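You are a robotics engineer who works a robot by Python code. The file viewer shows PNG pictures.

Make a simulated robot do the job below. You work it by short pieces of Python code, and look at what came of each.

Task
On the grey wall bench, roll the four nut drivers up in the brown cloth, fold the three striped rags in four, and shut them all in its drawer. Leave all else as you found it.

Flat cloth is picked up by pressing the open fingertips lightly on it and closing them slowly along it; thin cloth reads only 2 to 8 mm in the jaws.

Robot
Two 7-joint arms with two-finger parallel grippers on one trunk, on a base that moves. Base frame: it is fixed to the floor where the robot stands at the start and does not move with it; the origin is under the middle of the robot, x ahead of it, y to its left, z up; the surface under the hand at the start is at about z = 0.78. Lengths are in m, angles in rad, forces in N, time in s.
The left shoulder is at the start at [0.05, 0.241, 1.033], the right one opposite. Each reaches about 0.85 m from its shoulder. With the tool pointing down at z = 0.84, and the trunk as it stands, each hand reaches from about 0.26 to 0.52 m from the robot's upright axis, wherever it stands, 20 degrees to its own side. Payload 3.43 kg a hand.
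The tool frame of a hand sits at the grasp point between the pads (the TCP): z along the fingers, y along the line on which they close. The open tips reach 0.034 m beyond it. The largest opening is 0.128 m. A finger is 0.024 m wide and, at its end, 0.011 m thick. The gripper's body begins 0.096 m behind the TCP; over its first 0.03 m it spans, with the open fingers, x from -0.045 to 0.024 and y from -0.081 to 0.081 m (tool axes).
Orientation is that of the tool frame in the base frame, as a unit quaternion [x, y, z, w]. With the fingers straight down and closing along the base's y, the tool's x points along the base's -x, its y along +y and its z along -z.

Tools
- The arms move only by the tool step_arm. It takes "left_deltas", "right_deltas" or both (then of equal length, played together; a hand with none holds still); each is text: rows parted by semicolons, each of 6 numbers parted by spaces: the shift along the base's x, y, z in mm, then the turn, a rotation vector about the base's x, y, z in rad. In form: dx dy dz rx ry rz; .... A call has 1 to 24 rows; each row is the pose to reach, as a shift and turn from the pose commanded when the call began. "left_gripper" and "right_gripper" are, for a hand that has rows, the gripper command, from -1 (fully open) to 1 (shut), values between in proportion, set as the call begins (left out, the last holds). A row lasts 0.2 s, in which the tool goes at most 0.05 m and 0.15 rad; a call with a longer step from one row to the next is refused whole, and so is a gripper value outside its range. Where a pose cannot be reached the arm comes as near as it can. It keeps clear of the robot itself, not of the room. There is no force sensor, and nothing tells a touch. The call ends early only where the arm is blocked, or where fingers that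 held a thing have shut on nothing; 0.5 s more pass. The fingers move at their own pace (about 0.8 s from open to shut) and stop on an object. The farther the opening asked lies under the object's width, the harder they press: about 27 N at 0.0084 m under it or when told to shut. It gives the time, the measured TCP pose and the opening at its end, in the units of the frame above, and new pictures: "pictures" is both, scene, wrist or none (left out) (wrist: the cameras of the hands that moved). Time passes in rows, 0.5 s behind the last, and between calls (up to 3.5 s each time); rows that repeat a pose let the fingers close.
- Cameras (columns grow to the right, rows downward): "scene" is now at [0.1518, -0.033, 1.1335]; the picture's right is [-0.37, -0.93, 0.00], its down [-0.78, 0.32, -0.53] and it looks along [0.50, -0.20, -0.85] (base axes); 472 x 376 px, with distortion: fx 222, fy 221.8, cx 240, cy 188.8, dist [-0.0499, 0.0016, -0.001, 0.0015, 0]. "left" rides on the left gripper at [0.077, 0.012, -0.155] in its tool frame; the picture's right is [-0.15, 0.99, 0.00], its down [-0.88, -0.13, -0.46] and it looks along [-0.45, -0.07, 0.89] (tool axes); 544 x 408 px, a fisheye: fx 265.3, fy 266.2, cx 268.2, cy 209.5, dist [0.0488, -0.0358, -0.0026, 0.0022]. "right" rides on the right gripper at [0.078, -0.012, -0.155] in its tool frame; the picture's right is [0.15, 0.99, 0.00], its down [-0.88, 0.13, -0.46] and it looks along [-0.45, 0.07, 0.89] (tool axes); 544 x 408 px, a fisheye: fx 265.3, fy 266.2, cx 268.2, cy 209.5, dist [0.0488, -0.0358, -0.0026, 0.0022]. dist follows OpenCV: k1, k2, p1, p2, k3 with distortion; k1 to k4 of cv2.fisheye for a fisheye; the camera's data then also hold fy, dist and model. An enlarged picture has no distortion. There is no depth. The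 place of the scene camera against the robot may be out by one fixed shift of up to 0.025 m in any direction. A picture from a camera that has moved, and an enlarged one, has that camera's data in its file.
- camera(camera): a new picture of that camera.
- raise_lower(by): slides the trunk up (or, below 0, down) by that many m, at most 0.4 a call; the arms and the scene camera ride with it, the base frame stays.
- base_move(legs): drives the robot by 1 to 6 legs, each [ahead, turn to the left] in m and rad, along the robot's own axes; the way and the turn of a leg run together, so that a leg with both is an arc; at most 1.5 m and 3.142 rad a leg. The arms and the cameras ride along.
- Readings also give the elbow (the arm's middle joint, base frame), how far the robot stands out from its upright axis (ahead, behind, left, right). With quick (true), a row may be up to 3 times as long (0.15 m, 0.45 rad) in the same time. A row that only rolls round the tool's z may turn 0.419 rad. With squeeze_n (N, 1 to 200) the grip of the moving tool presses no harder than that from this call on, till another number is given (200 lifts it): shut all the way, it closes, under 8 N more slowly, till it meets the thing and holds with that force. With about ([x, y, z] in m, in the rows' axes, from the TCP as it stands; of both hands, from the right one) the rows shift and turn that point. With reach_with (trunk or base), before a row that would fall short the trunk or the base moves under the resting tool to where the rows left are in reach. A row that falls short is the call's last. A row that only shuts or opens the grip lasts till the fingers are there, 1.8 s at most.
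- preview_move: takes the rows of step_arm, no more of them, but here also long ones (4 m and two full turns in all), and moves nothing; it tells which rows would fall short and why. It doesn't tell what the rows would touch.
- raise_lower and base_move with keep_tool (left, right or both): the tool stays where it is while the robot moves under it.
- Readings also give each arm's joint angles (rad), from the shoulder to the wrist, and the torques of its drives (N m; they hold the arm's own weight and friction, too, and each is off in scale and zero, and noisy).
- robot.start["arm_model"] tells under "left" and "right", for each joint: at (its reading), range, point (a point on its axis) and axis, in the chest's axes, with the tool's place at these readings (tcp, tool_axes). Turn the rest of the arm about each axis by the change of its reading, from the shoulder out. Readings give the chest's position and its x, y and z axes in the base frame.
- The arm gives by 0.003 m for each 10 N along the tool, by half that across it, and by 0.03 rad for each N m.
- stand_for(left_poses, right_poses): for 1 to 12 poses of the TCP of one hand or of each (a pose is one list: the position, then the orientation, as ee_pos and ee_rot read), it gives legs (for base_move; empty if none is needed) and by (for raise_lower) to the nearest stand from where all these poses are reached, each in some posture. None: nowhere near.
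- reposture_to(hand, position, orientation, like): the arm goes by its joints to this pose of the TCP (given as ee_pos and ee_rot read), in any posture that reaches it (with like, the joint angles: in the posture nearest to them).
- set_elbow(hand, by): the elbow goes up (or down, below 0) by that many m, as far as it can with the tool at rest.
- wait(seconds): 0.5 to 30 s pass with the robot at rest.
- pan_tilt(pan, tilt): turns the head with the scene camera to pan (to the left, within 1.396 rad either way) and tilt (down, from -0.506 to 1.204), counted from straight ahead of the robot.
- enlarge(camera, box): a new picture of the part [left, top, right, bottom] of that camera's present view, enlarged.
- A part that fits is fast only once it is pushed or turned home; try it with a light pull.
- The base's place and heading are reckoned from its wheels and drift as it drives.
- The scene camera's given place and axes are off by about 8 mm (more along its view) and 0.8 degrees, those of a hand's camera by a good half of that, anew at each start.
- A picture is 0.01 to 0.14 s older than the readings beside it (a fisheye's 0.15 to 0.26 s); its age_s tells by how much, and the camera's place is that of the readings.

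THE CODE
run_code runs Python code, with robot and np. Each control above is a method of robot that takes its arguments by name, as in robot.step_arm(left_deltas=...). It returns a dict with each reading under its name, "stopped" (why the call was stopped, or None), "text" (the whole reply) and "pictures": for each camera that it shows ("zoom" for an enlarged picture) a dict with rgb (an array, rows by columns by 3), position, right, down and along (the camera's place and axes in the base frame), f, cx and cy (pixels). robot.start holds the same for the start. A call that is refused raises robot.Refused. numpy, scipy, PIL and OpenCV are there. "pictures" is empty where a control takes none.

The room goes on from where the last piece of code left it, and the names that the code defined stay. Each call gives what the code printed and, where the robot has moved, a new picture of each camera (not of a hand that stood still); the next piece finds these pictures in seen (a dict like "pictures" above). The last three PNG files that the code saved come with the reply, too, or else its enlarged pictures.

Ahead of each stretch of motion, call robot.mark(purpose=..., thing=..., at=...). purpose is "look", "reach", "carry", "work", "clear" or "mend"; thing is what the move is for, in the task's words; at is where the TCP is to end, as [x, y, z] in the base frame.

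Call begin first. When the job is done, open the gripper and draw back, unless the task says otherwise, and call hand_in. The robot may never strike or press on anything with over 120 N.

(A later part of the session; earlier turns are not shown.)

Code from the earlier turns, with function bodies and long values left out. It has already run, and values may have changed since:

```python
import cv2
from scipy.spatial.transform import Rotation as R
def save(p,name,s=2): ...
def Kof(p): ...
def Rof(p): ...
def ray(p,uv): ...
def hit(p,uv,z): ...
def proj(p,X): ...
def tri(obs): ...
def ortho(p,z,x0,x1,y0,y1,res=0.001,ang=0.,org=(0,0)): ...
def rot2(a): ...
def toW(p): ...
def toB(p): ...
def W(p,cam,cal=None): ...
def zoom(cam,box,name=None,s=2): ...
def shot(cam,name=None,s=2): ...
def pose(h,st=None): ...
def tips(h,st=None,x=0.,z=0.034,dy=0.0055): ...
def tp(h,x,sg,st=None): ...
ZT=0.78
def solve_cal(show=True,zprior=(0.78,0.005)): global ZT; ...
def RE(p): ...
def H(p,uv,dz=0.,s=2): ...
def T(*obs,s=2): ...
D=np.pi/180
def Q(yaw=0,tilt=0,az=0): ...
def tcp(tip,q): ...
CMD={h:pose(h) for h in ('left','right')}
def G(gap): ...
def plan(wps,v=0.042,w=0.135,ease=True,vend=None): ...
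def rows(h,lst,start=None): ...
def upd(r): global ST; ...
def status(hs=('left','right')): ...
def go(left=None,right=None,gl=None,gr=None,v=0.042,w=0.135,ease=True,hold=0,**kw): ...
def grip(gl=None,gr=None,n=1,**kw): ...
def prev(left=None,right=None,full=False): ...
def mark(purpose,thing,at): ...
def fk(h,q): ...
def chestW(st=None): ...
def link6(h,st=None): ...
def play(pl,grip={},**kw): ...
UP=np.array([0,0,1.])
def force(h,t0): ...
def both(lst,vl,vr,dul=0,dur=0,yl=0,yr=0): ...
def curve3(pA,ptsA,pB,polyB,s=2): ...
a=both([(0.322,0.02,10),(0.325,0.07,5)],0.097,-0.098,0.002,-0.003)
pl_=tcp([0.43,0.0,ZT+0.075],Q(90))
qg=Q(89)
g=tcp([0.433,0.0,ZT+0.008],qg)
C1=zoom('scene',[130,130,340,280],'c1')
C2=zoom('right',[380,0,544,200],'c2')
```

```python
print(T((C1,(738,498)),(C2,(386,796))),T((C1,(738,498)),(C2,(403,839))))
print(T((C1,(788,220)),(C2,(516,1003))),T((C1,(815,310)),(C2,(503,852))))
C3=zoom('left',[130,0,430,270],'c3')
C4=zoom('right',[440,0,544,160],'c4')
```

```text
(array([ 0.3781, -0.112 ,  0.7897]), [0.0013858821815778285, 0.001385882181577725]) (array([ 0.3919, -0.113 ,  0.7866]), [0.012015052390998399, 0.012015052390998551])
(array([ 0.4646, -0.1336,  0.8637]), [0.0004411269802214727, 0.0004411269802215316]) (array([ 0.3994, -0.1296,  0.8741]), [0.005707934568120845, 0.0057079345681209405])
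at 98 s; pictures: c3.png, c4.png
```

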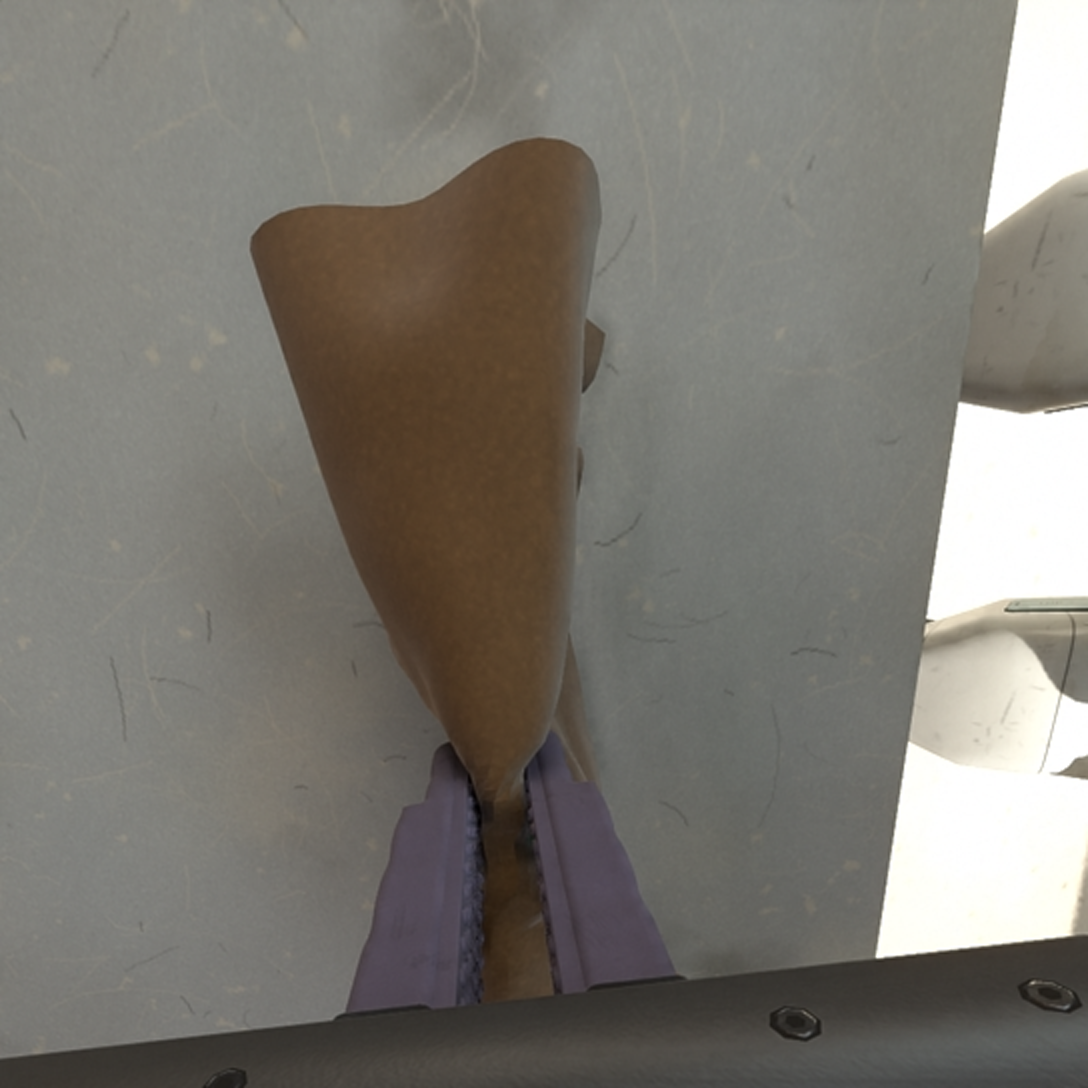

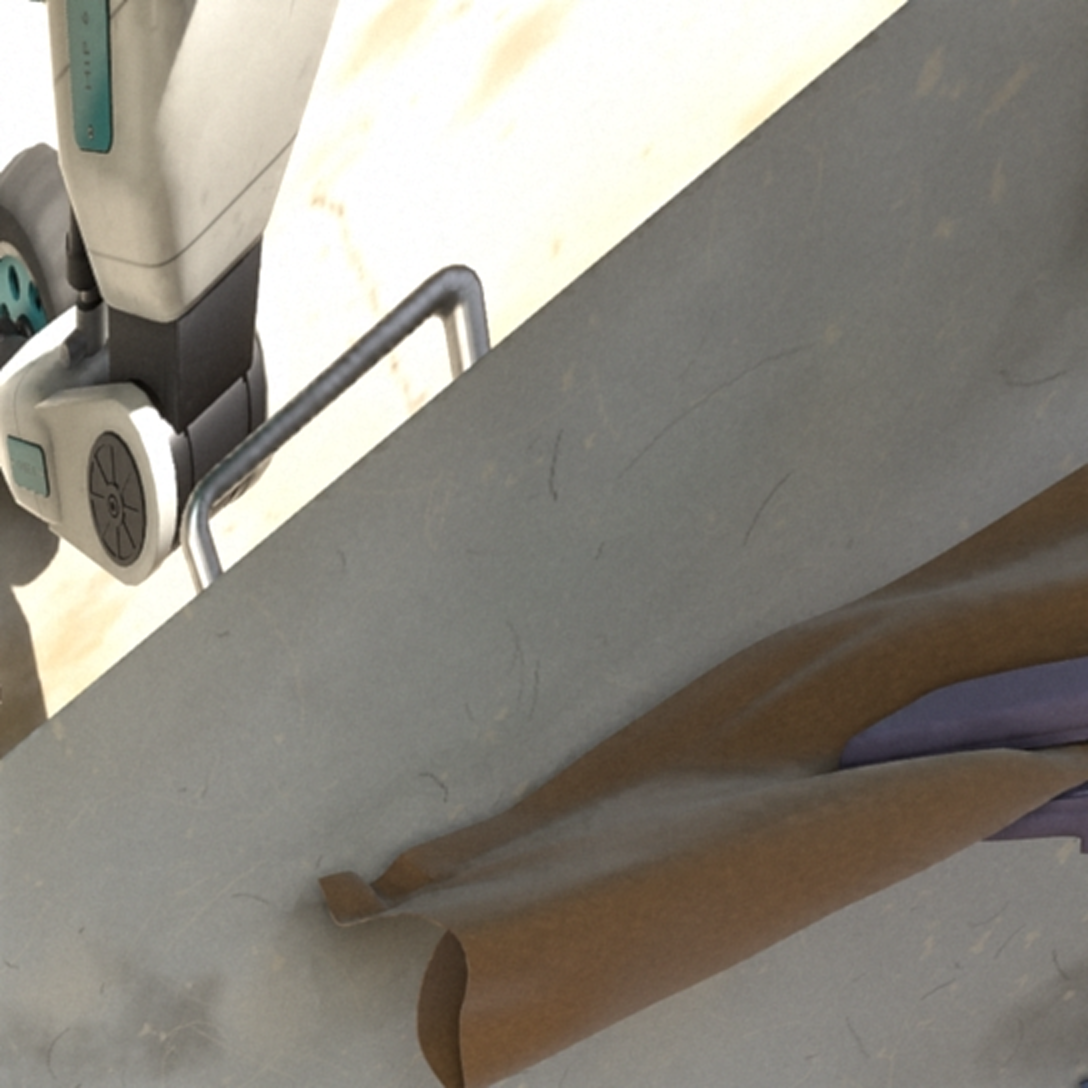

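```python
def Lp(u,v,z,t,y=89): 
    q=Q(y,t); return (tcp([u,v,ZT+z],q),q)
path=[Lp(0.47,0.08,0.11,8),Lp(0.53,0.30,0.11,30),Lp(0.53,0.35,0.08,35),Lp(0.50,0.355,0.06,35),Lp(0.44,0.355,0.052,35)]
prev(left=path+[Lp(0.38,0.355,0.03,20)])
mark('carry','roll of nut drivers',Lp(0.38,0.355,0.025,15)[0])
go(left=path,v=[0.025,0.035,0.025,0.018,0.018],w=0.1)
status(['left'])
C1=zoom('scene',[0,130,200,290],'c1')
C3=zoom('left',[130,0,430,270],'c3')
```

```text
every row is in reach
left pos [0.4208 0.3549 0.8581] err mm [ 0.3 -0.1 -0.3] rot err 0.005 gap 0.0133 q [2.033, 1.599, -1.946, 2.388, -1.965, 1.223, -0.73]
t 102.4 chest z 1.0322
at 103 s; pictures: scene, left, c1.png, c3.png
```

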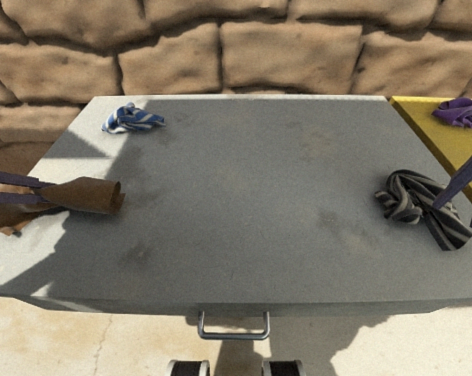

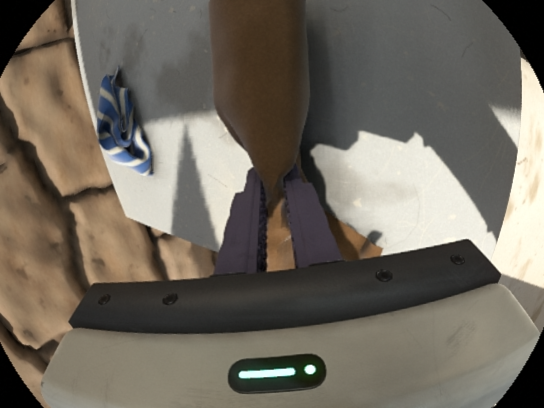

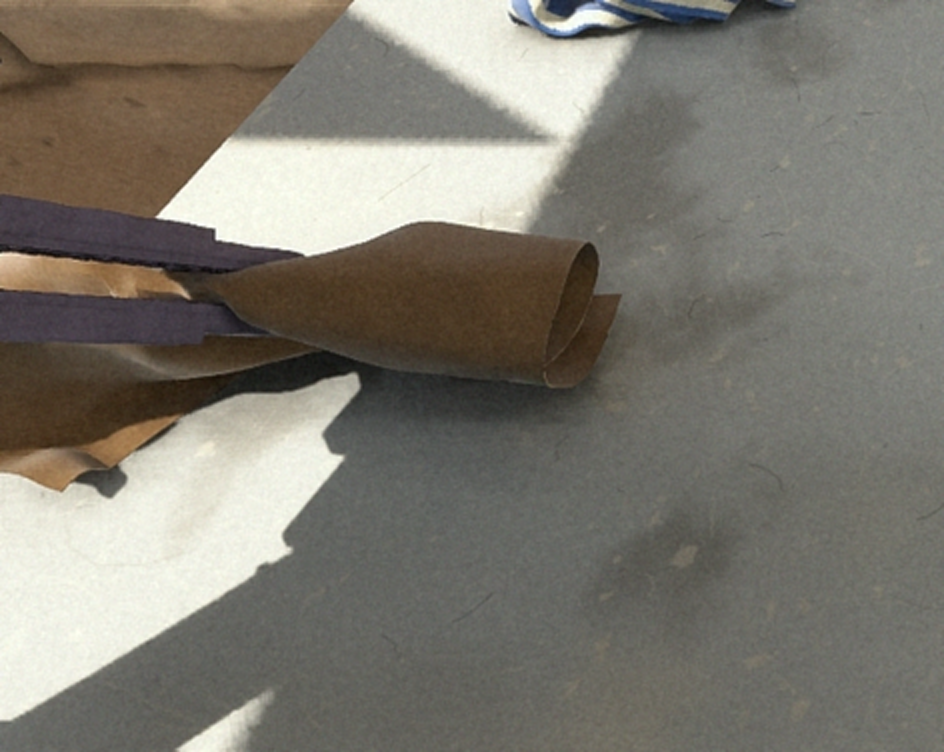

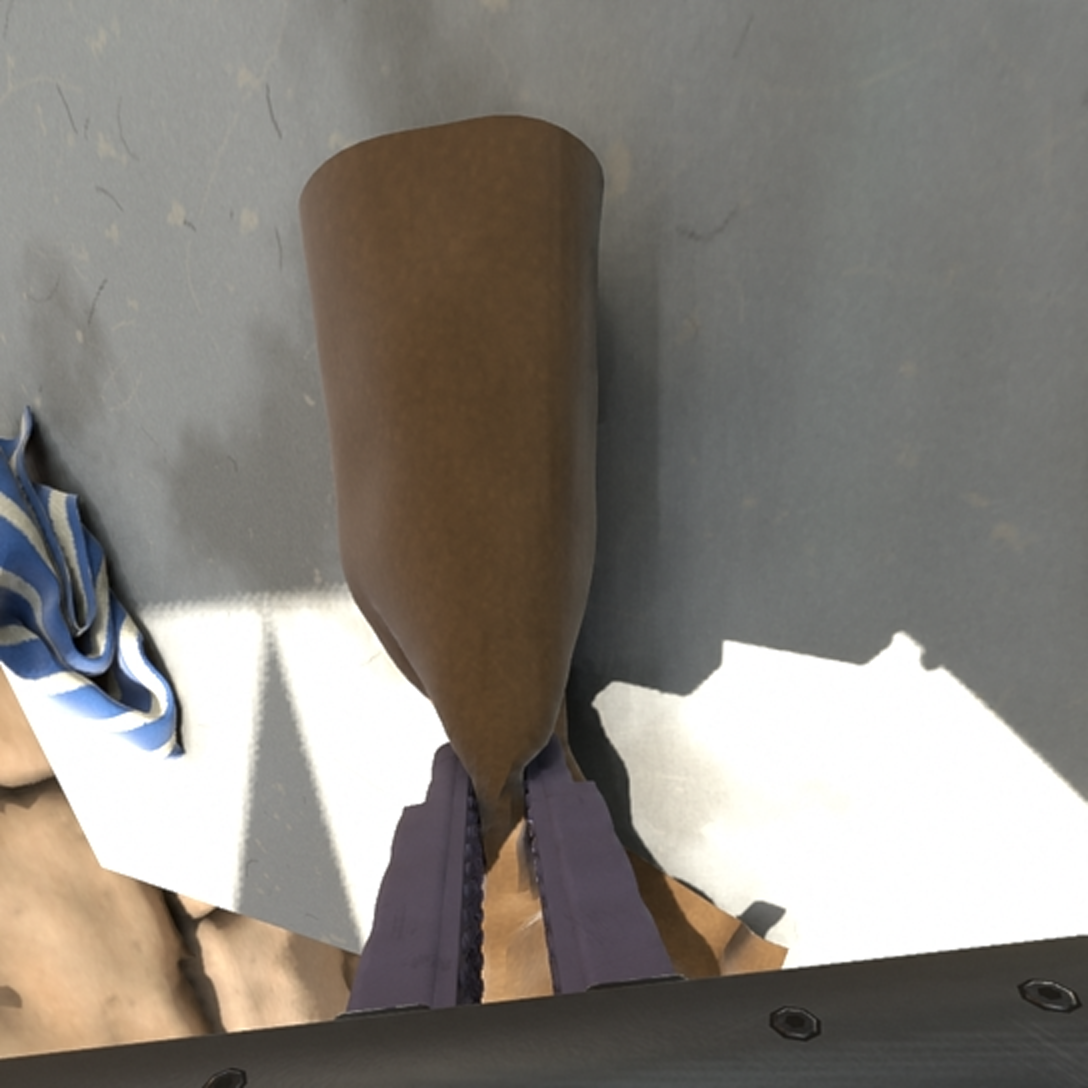

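```python
def head(pan,tilt):
    r=robot.pan_tilt(pan=pan,tilt=tilt);upd(r);return W(r['pictures']['scene'],'scene')
mark('look','roll of nut drivers',CMD['left'][0])
S=head(0.5,0.85)
u=proj(S,[[0.44,0.355,0.82]])[0];print(u)
C1=zoom('scene',[max(0,u[0]-100),u[1]-70,u[0]+100,u[1]+90],'c1')
C3=zoom('left',[270,190,420,290],'c3')
```

```text
[175.3467 152.1624]
at 104 s; pictures: scene, c1.png, c3.png
```

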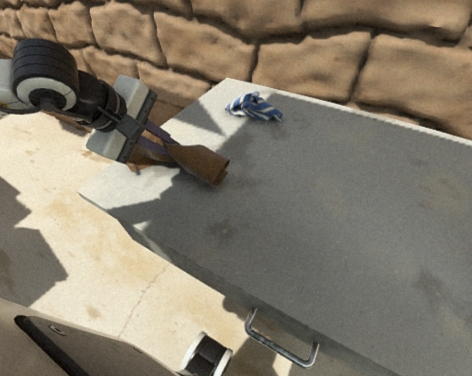

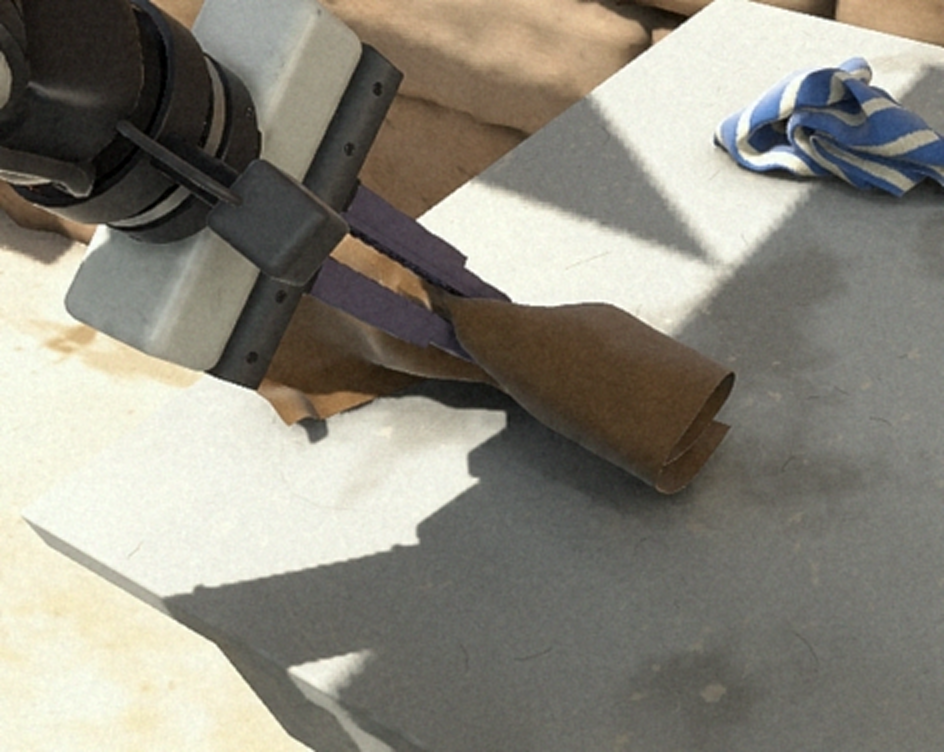

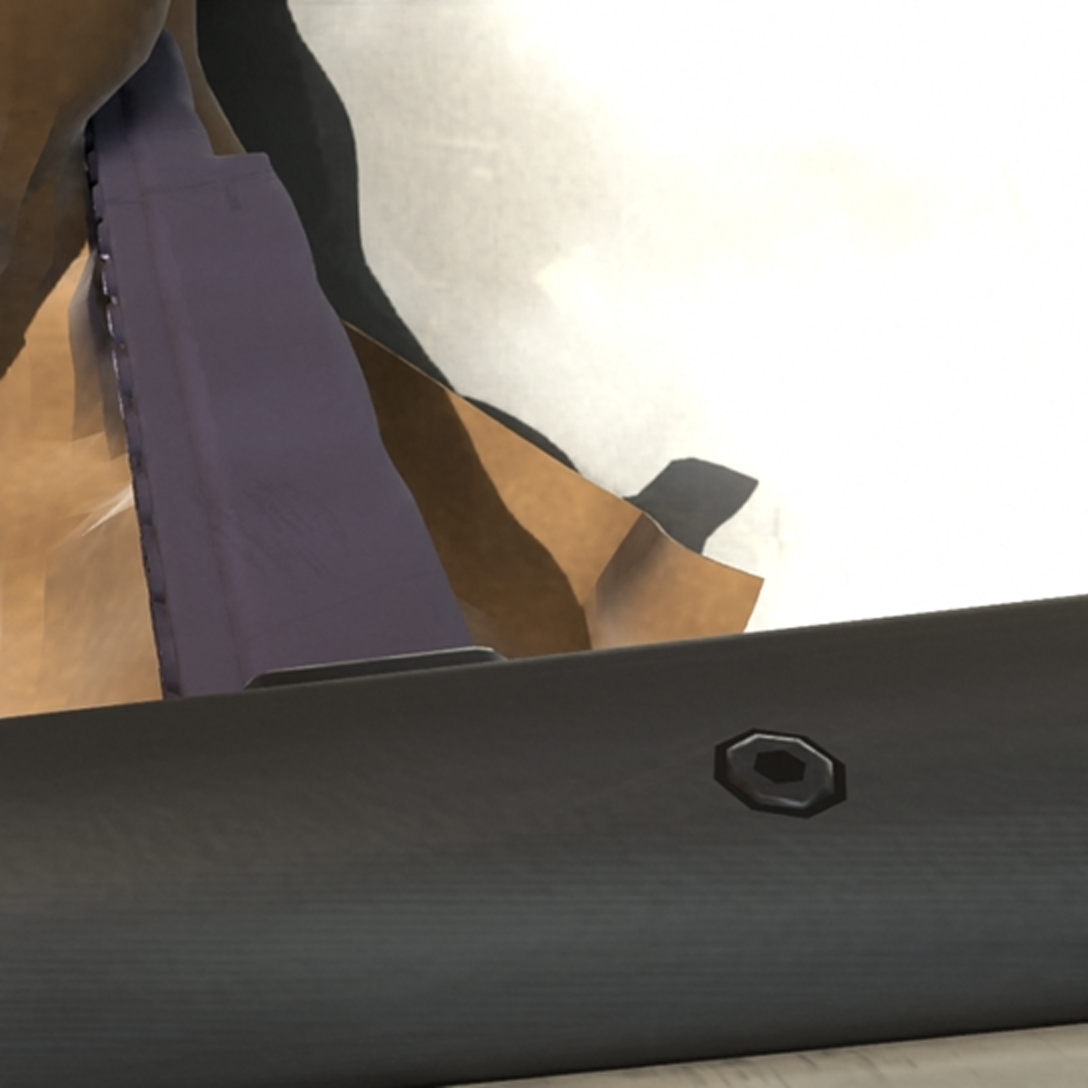

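```python
path=[Lp(0.45,0.37,0.075,35),Lp(0.50,0.44,0.092,38),Lp(0.53,0.485,0.085,40),Lp(0.51,0.49,0.06,40),Lp(0.47,0.49,0.05,38),Lp(0.44,0.43,0.048,35),Lp(0.42,0.37,0.046,32)]
prev(left=path)
mark('mend','wind the tail of the brown cloth under the roll',path[-1][0])
go(left=path[:5],v=[0.02,0.03,0.025,0.018,0.018],w=0.1)
status(['left'])
C3=zoom('left',[170,120,450,300],'c3')
u=proj(S,[[0.47,0.49,0.81]])[0];print(u)
C1=zoom('scene',[max(0,u[0]-80),u[1]-50,u[0]+100,u[1]+80],'c1')
```

```text
every row is in reach
left pos [0.4491 0.4901 0.8553] err mm [ 0.1  0.1 -0.1] rot err 0.003 gap 0.013 q [2.054, 1.782, -1.948, 2.039, -1.81, 1.063, -1.278]
t 106.9 chest z 1.0315
[143.589  133.1289]
at 107 s; pictures: scene, left, c3.png, c1.png
```

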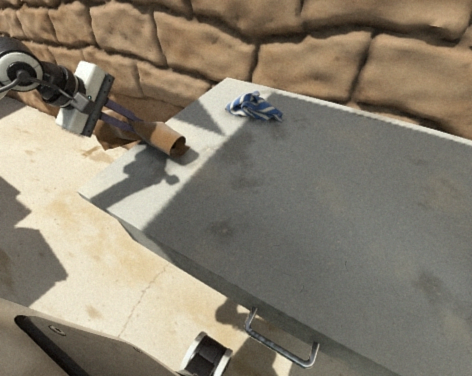

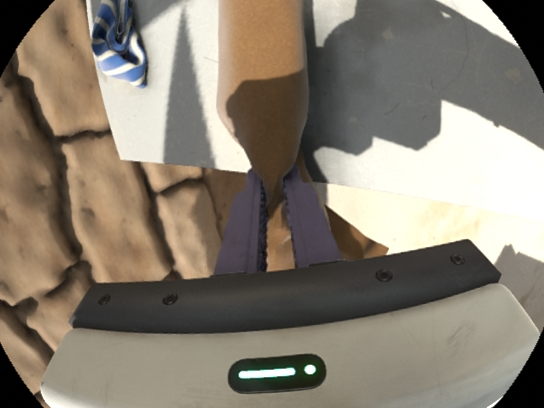

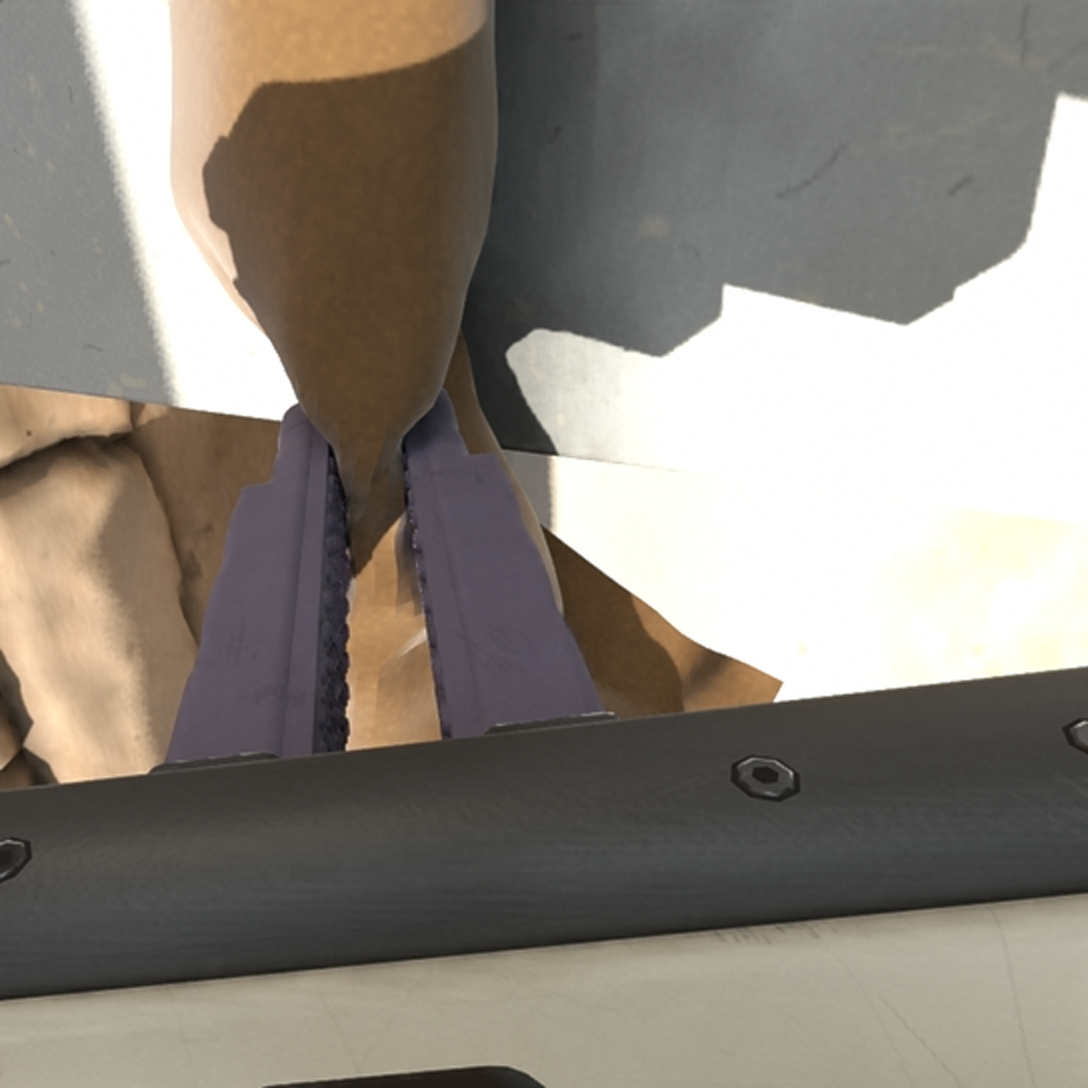

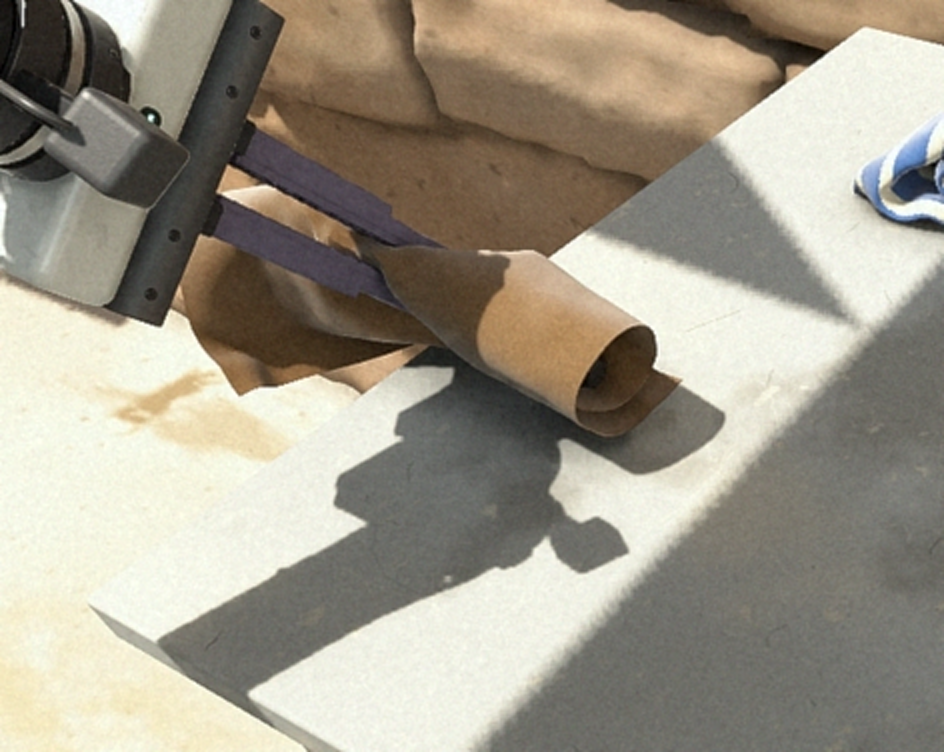

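```python
print(T((C1,(240,394)),(C3,(783,682))))
C4=zoom('scene',[150,120,205,165],'c4')
```

```text
(array([0.3923, 0.5693, 0.7786]), [0.00022026848493880138, 0.00022026848493879807])
at 107 s; pictures: c4.png
```

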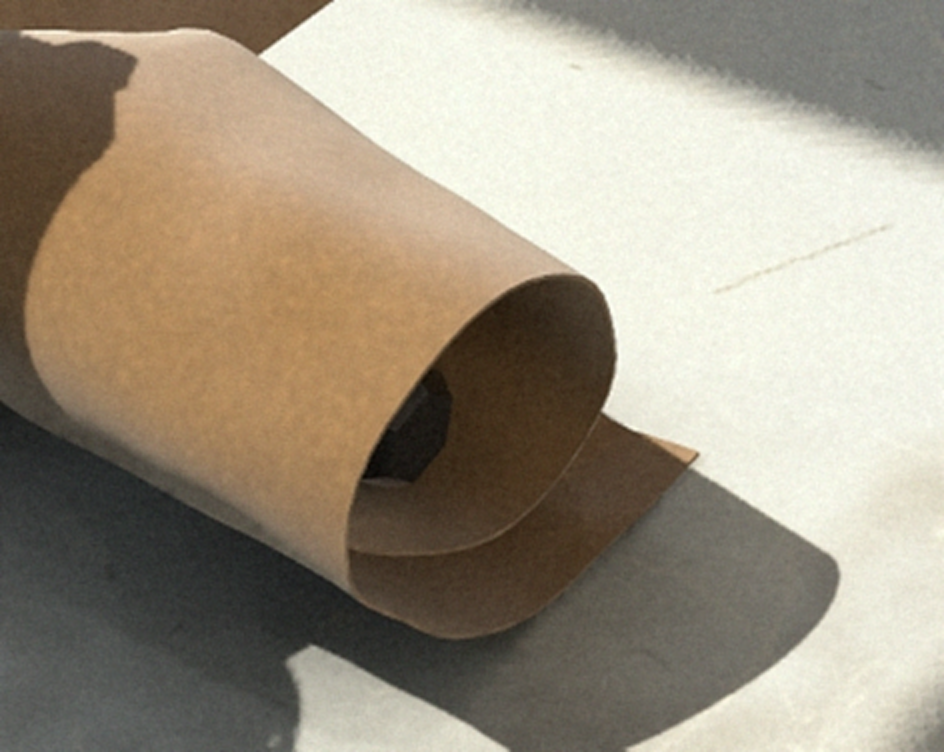

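```python
path=[Lp(0.45,0.45,0.056,35),Lp(0.41,0.385,0.052,28),Lp(0.37,0.355,0.042,15),Lp(0.35,0.35,0.03,5)]
prev(left=path)
mark('carry','roll of nut drivers',path[-1][0])
go(left=path,v=0.02,w=0.1)
status(['left'])
u=proj(S,[[0.35,0.35,0.81]])[0];print(u)
C1=zoom('scene',[max(0,u[0]-90),u[1]-70,u[0]+110,u[1]+80],'c1')
```

```text
every row is in reach
left pos [0.3469 0.3506 0.8423] err mm [-0.1  0.6 -0.1] rot err 0.006 gap 0.013 q [2.023, 1.457, -1.881, 2.25, -1.51, 1.581, -0.806]
t 110.2 chest z 1.0342
[150.9298 181.2168]
at 110 s; pictures: scene, left, c1.png
```

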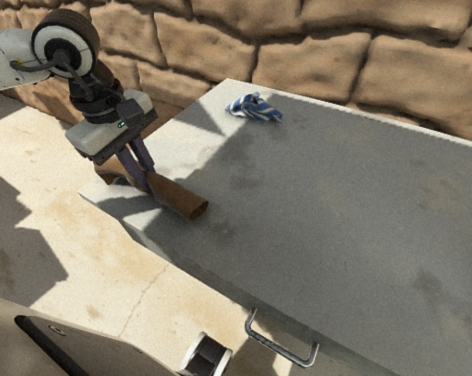

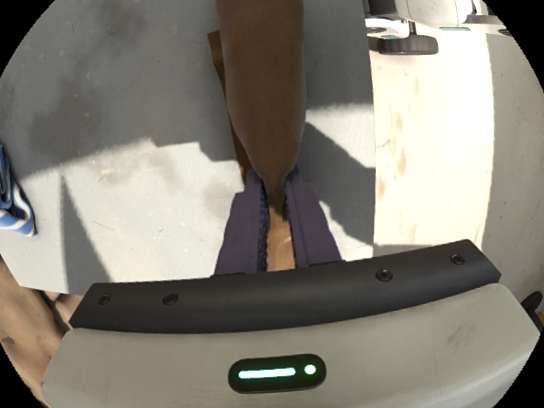

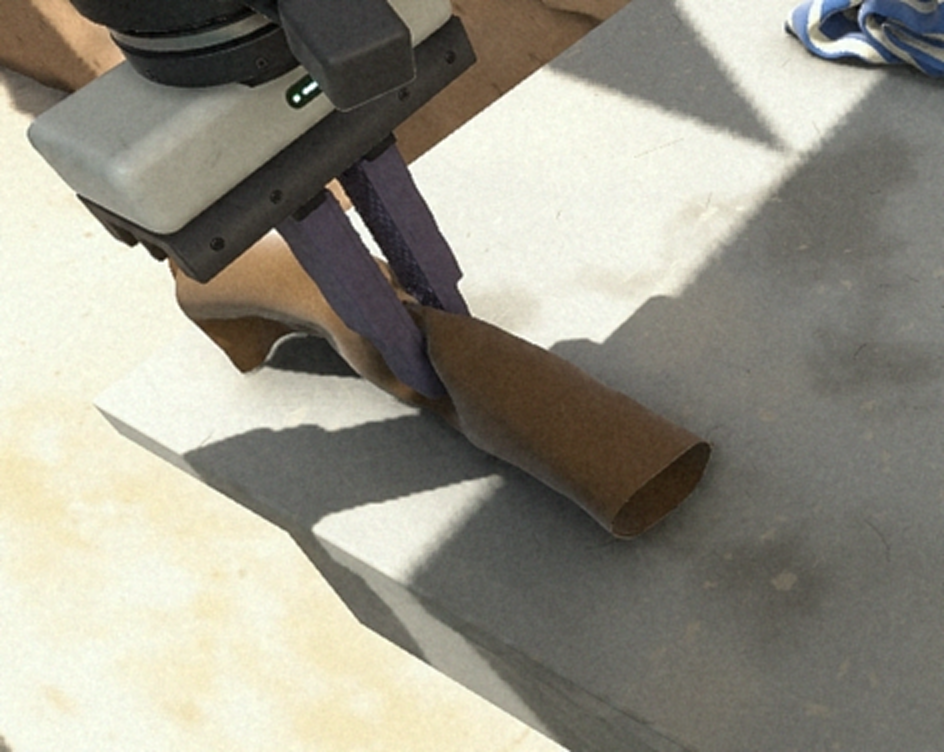

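```python
mark('clear','roll of nut drivers',Lp(0.35,0.35,0.1,0)[0])
grip(gl=0.075)
go(left=[Lp(0.35,0.35,0.08,3),Lp(0.335,0.35,0.10,0,0)],gl=0.11,v=0.03)
status(['left'])
C1=zoom('scene',[60,110,260,260],'c1')
C3=zoom('left',[90,60,460,300],'c3')
```

```text
left pos [0.3345 0.3505 0.9121] err mm [-0.5  0.5 -0.5] rot err 0.005 gap 0.1102 q [2.147, 1.382, -1.778, 2.15, -1.281, 1.806, -2.354]
t 114.9 chest z 1.0329
at 115 s; pictures: scene, left, c1.png, c3.png
```

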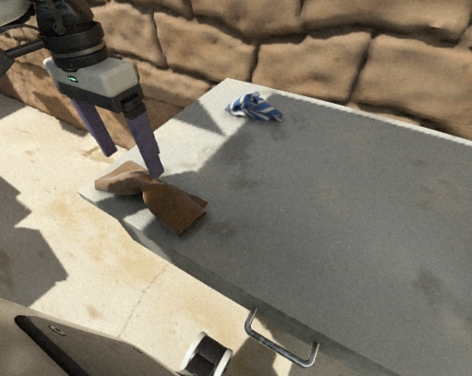

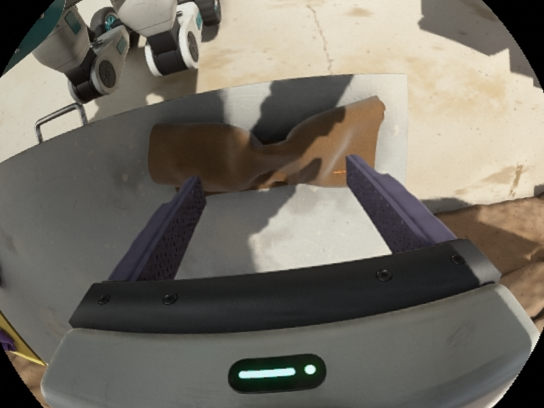

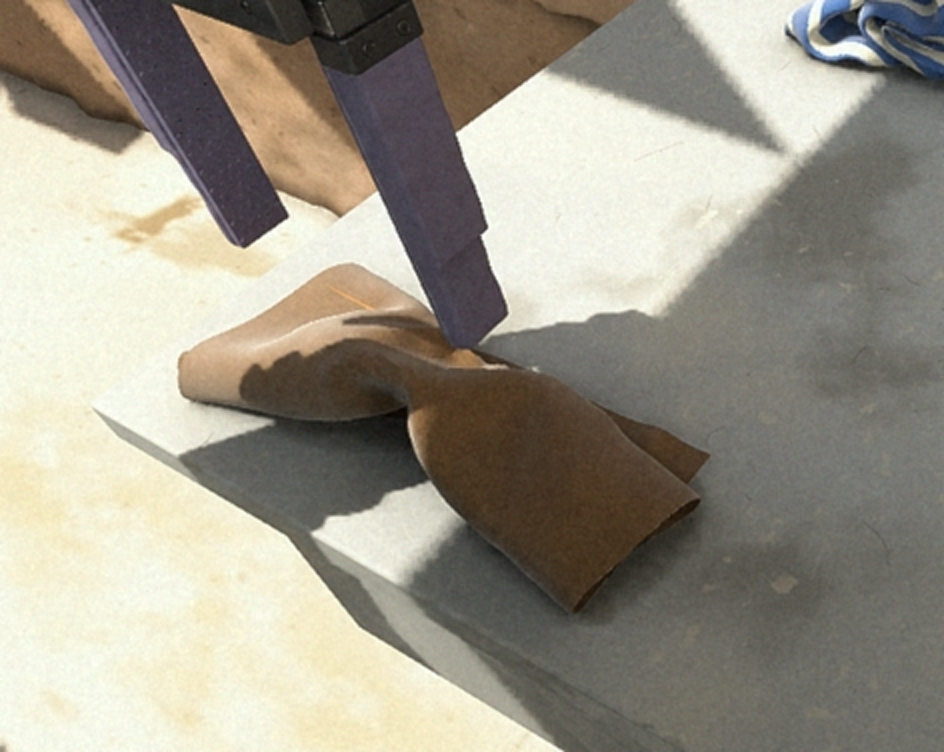

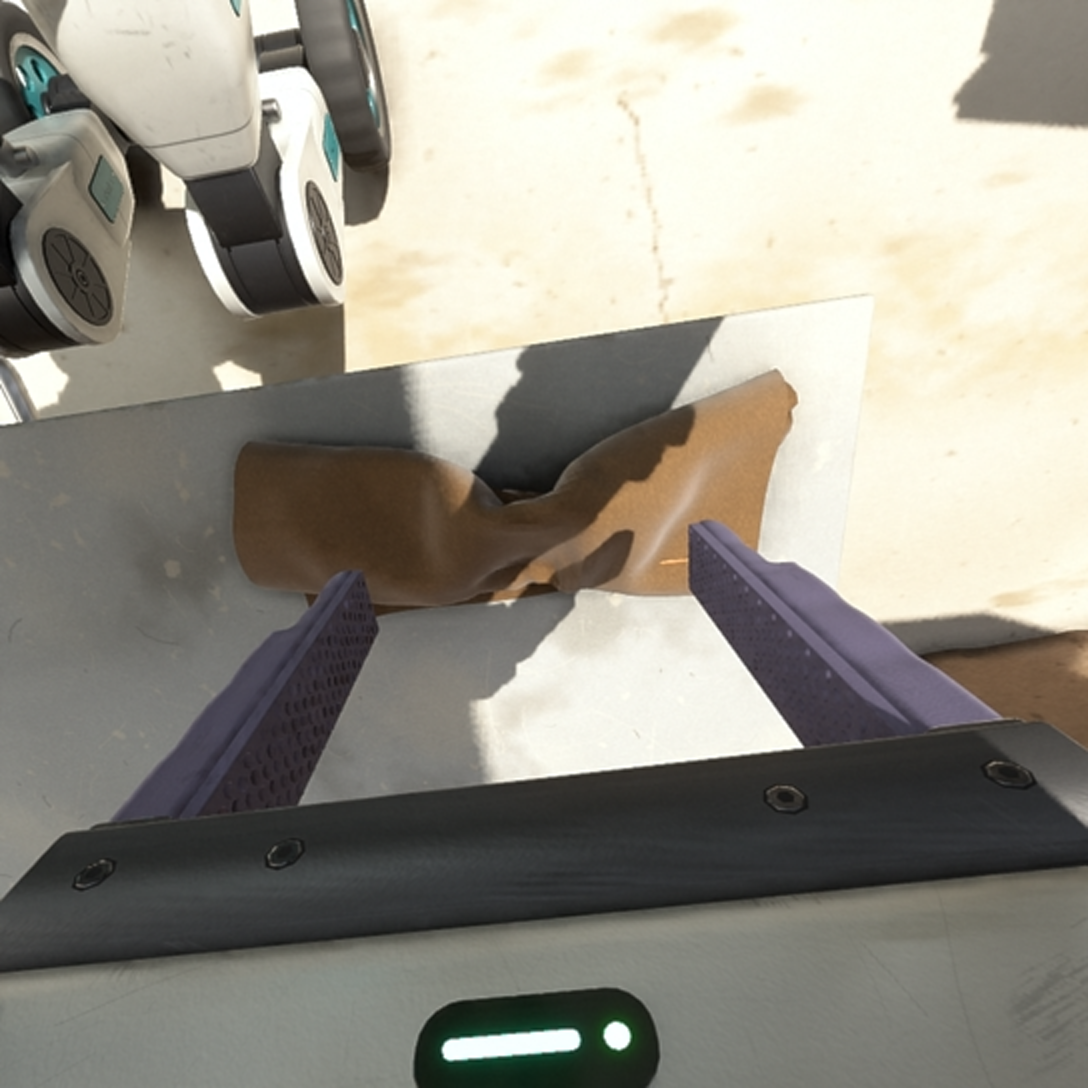

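```python
print(T((C1,(355,300)),(C3,(675,562))))
print(T((C1,(575,611)),(C3,(243,444))),T((C1,(699,499)),(C3,(255,584))),T((C1,(709,455)),(C3,(309,608))),T((C1,(183,395)),(C3,(776,370))))
print(H(C3,[(430,452),(520,498),(620,432),(480,600),(600,594),(690,592)],0.018))
path=[Lp(0.338,0.348,0.05,0,0),Lp(0.338,0.348,0.032,0,0)]
mark('work','roll the nut drivers up in the brown cloth',Lp(0.43,0.348,0.03,0,0)[0])
go(left=path,v=[0.03,0.012])
status(['left'])
C1=zoom('scene',[60,110,260,260],'c1')
C3=zoom('left',[90,60,460,300],'c3')
```

```text
(array([0.3607, 0.4172, 0.811 ]), [0.002254317130170439, 0.0022543171301705107])
(array([0.2839, 0.2279, 0.7884]), [0.0008786875361486359, 0.0008786875361487585]) (array([0.349 , 0.2119, 0.7944]), [0.0004228835323011386, 0.0004228835323012078]) (array([0.3742, 0.2277, 0.7821]), [0.0029879914343746736, 0.0029879914343745933]) (array([0.2888, 0.47  , 0.7839]), [0.00212333057509541, 0.0021233305750953963])
[[0.3001 0.3131 0.7966]
 [0.3264 0.3499 0.7966]
 [0.3044 0.3978 0.7966]
 [0.3743 0.3224 0.7966]
 [0.3801 0.3827 0.7966]
 [0.3859 0.4274 0.7966]]
left pos [0.3378 0.3485 0.8447] err mm [-0.2  0.5  0.1] rot err 0.003 gap 0.1102 q [1.993, 1.417, -1.847, 2.208, -1.435, 1.644, -2.358]
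t 116.2 chest z 1.033
at 116 s; pictures: scene, left, c1.png, c3.png
```

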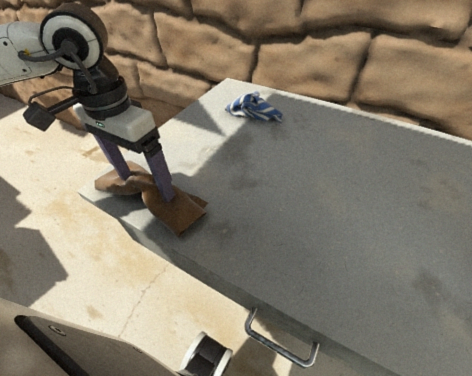

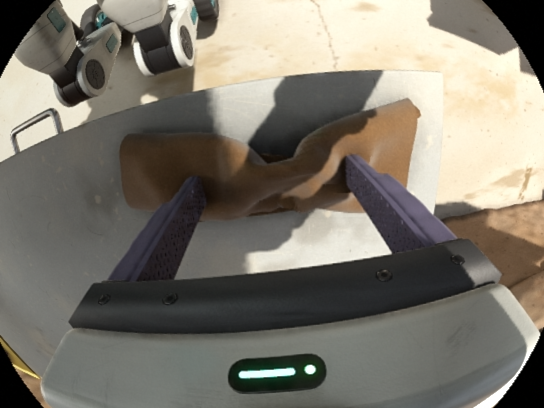

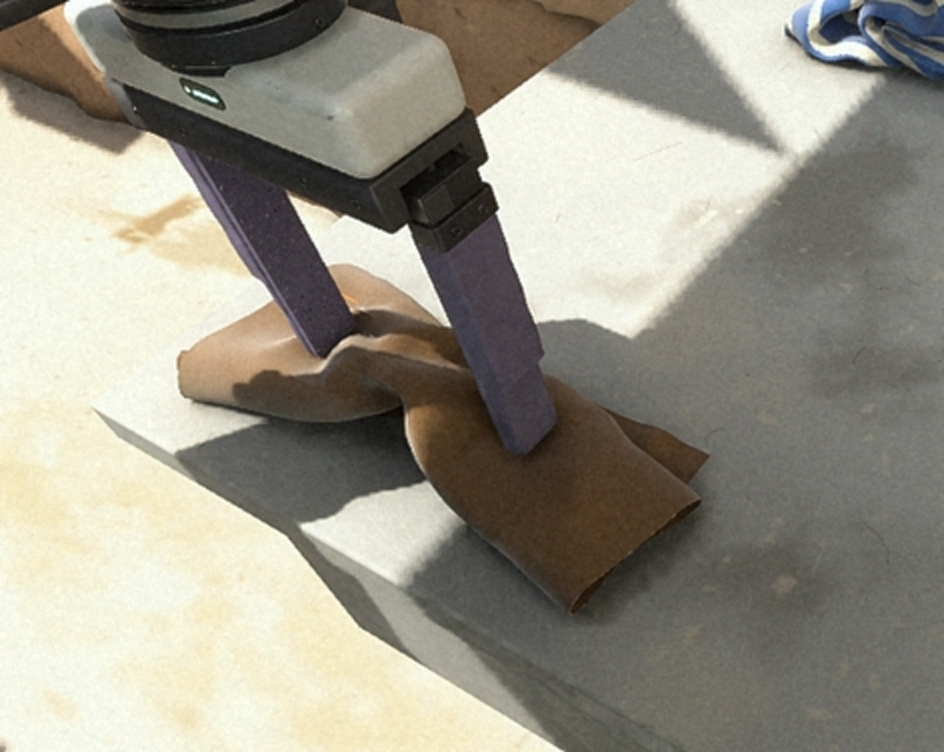

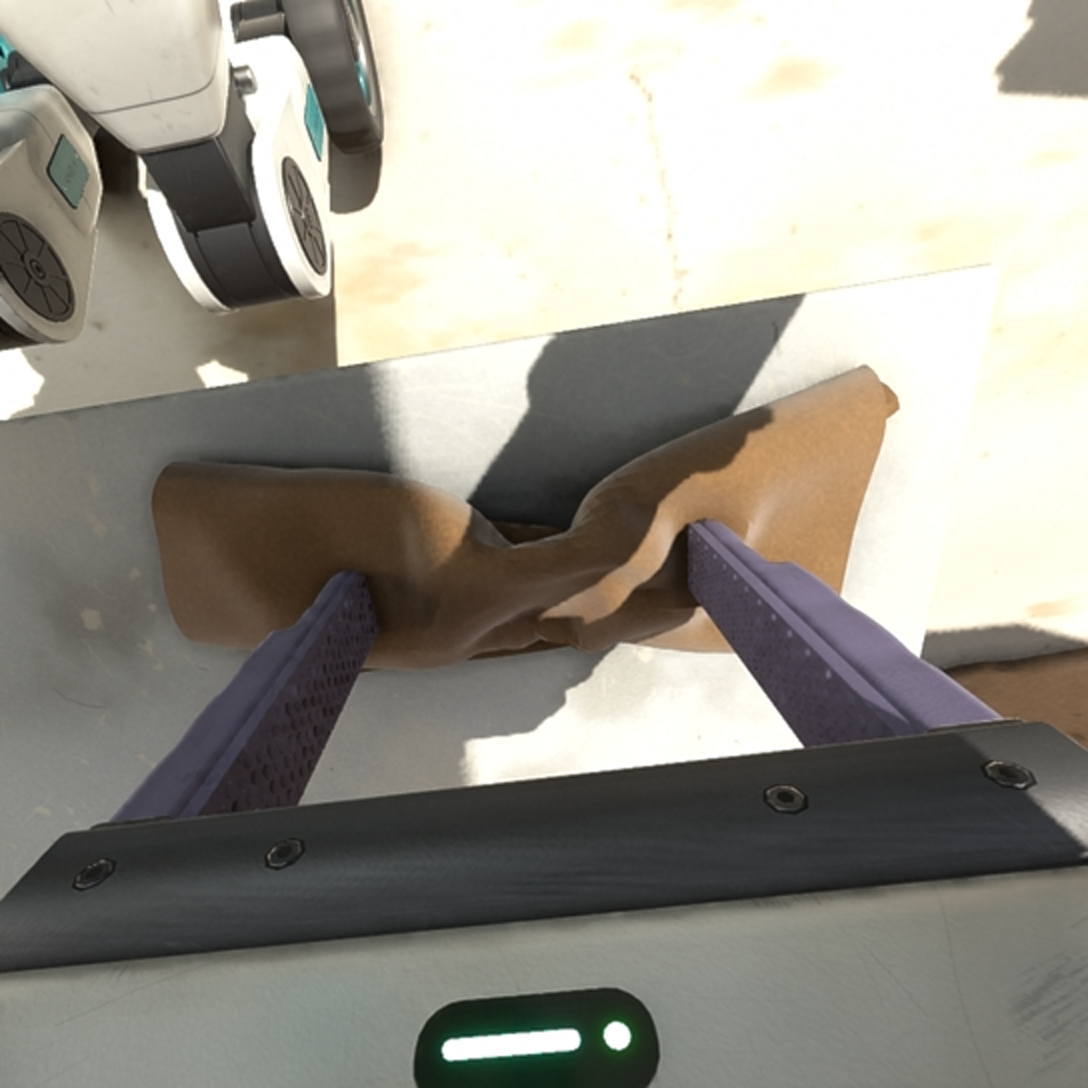

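```python
go(left=[Lp(0.341,0.348,0.026,0,0)],v=0.01)
status(['left'])
go(left=[Lp(0.415,0.348,0.026,0,0)],v=0.014)
status(['left'])
C1=zoom('scene',[70,100,270,250],'c1')
C3=zoom('left',[90,60,460,300],'c3')
```

```text
left pos [0.3408 0.3478 0.8399] err mm [-0.2 -0.2  1.3] rot err 0.003 gap 0.1102 q [1.979, 1.408, -1.854, 2.201, -1.447, 1.628, -2.356]
t 116.9 chest z 1.033
left pos [0.4152 0.3479 0.8387] err mm [ 0.2 -0.1  0.1] rot err 0.004 gap 0.1102 q [1.953, 1.199, -1.892, 1.918, -1.429, 1.562, -2.447]
t 118.9 chest z 1.0326
at 119 s; pictures: scene, left, c1.png, c3.png
```

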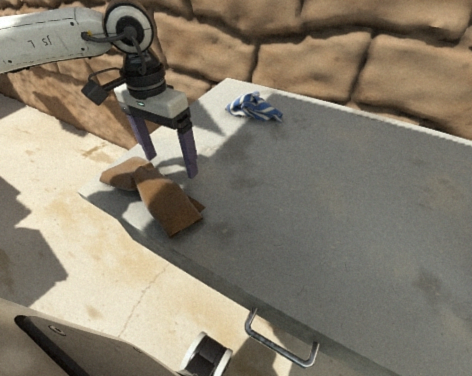

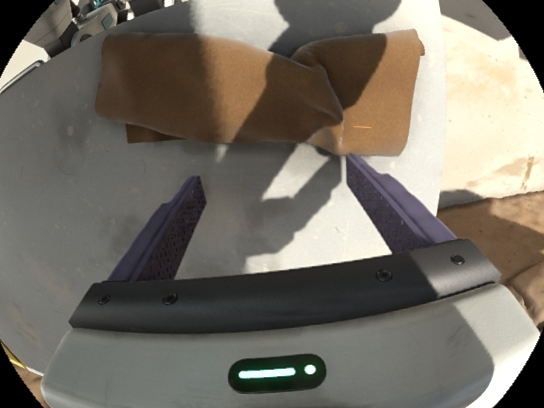

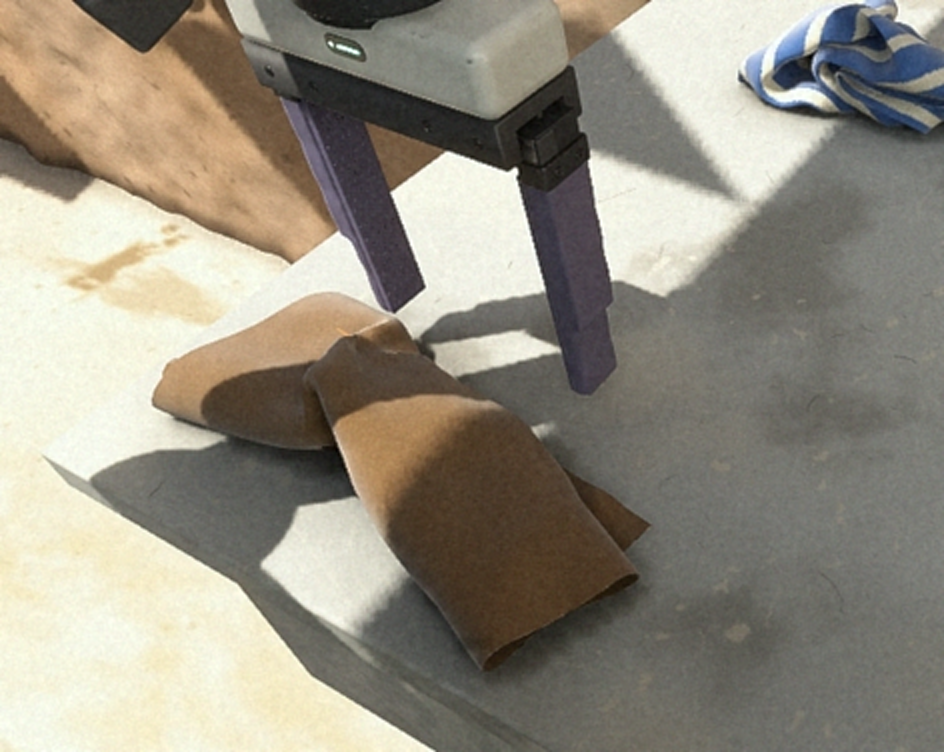

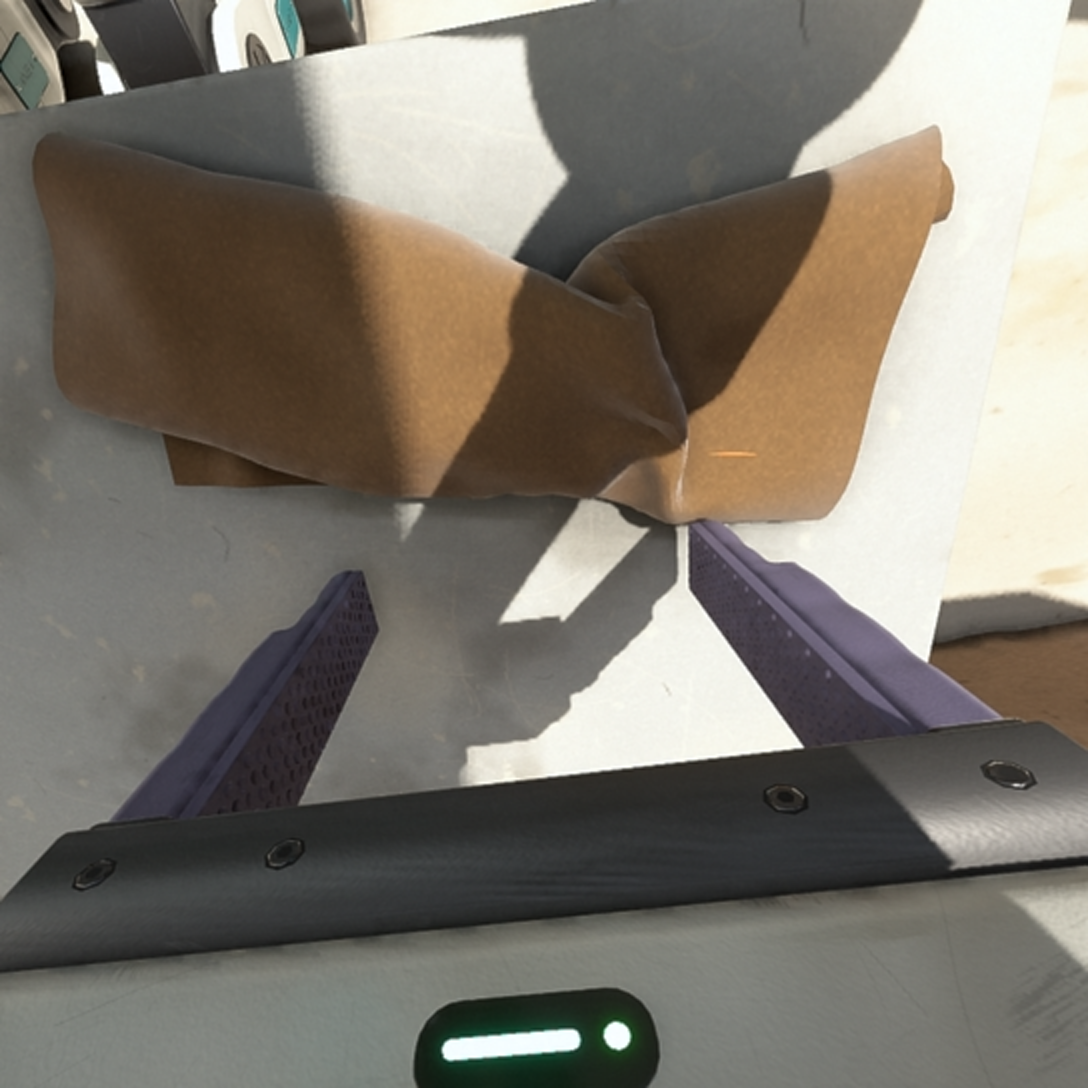

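```python
print(T((C1,(345,335)),(C3,(735,454))))
print(T((C1,(485,669)),(C3,(45,133))),T((C1,(637,577)),(C3,(68,398))),T((C1,(649,525)),(C3,(174,485))),T((C1,(153,402)),(C3,(937,126))))
def orth(p,dz,x0,x1,y0,y1,res=0.0005,grid=0.05):
    im=ortho(RE(p),ZT+dz,x0,x1,y0,y1,res).copy()
    for u in np.arange(np.ceil(x0/grid)*grid,x1,grid):
        yy=int((x1-u)/res);cv2.line(im,(0,yy),(im.shape[1],yy),(255,255,0),1);cv2.putText(im,'%.2f'%u,(2,yy-3),0,0.45,(255,0,0),1)
    for v in np.arange(np.ceil(y0/grid)*grid,y1,grid):
        xx=int((y1-v)/res);cv2.line(im,(xx,0),(xx,im.shape[0]),(255,255,0),1);cv2.putText(im,'%.2f'%v,(xx+2,14),0,0.45,(255,0,0),1)
    return im
save(np.vstack([orth(C3,0.015,0.25,0.45,0.18,0.53),orth(C1,0.015,0.25,0.45,0.18,0.53)]),'o',1)
C4=zoom('scene',[155,185,220,245],'c4')
def Qh(h,lean,pitch=0,yaw=0):
    s=1 if h=='left' else -1
    return R.from_euler('z',yaw*D)*R.from_euler('y',-pitch*D)*Q(90*s,lean,-90*s)
ql=Qh('left',12,0,-8);qr=Qh('right',33,0,-8)
r=prev(left=[(tcp([0.36,0.405,ZT+0.1],ql),ql),(tcp([0.36,0.405,ZT+0.01],ql),ql)],right=[(tcp([0.34,0.29,ZT+0.1],qr),qr),(tcp([0.34,0.29,ZT+0.01],qr),qr)])
```

```text
(array([0.3842, 0.4218, 0.7964]), [0.0020397746069566666, 0.002039774606956549])
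(array([0.2732, 0.2377, 0.7905]), [0.0024058526833180935, 0.0024058526833181356]) (array([0.3365, 0.2105, 0.7903]), [0.0014989398904632384, 0.0014989398904632575]) (array([0.3682, 0.2268, 0.7797]), [0.0024092151270221603, 0.002409215127022131]) (array([0.3078, 0.4764, 0.7894]), [0.001570148546207262, 0.0015701485462071955])
every row is in reach
at 119 s; pictures: scene, o.png, c4.png
```

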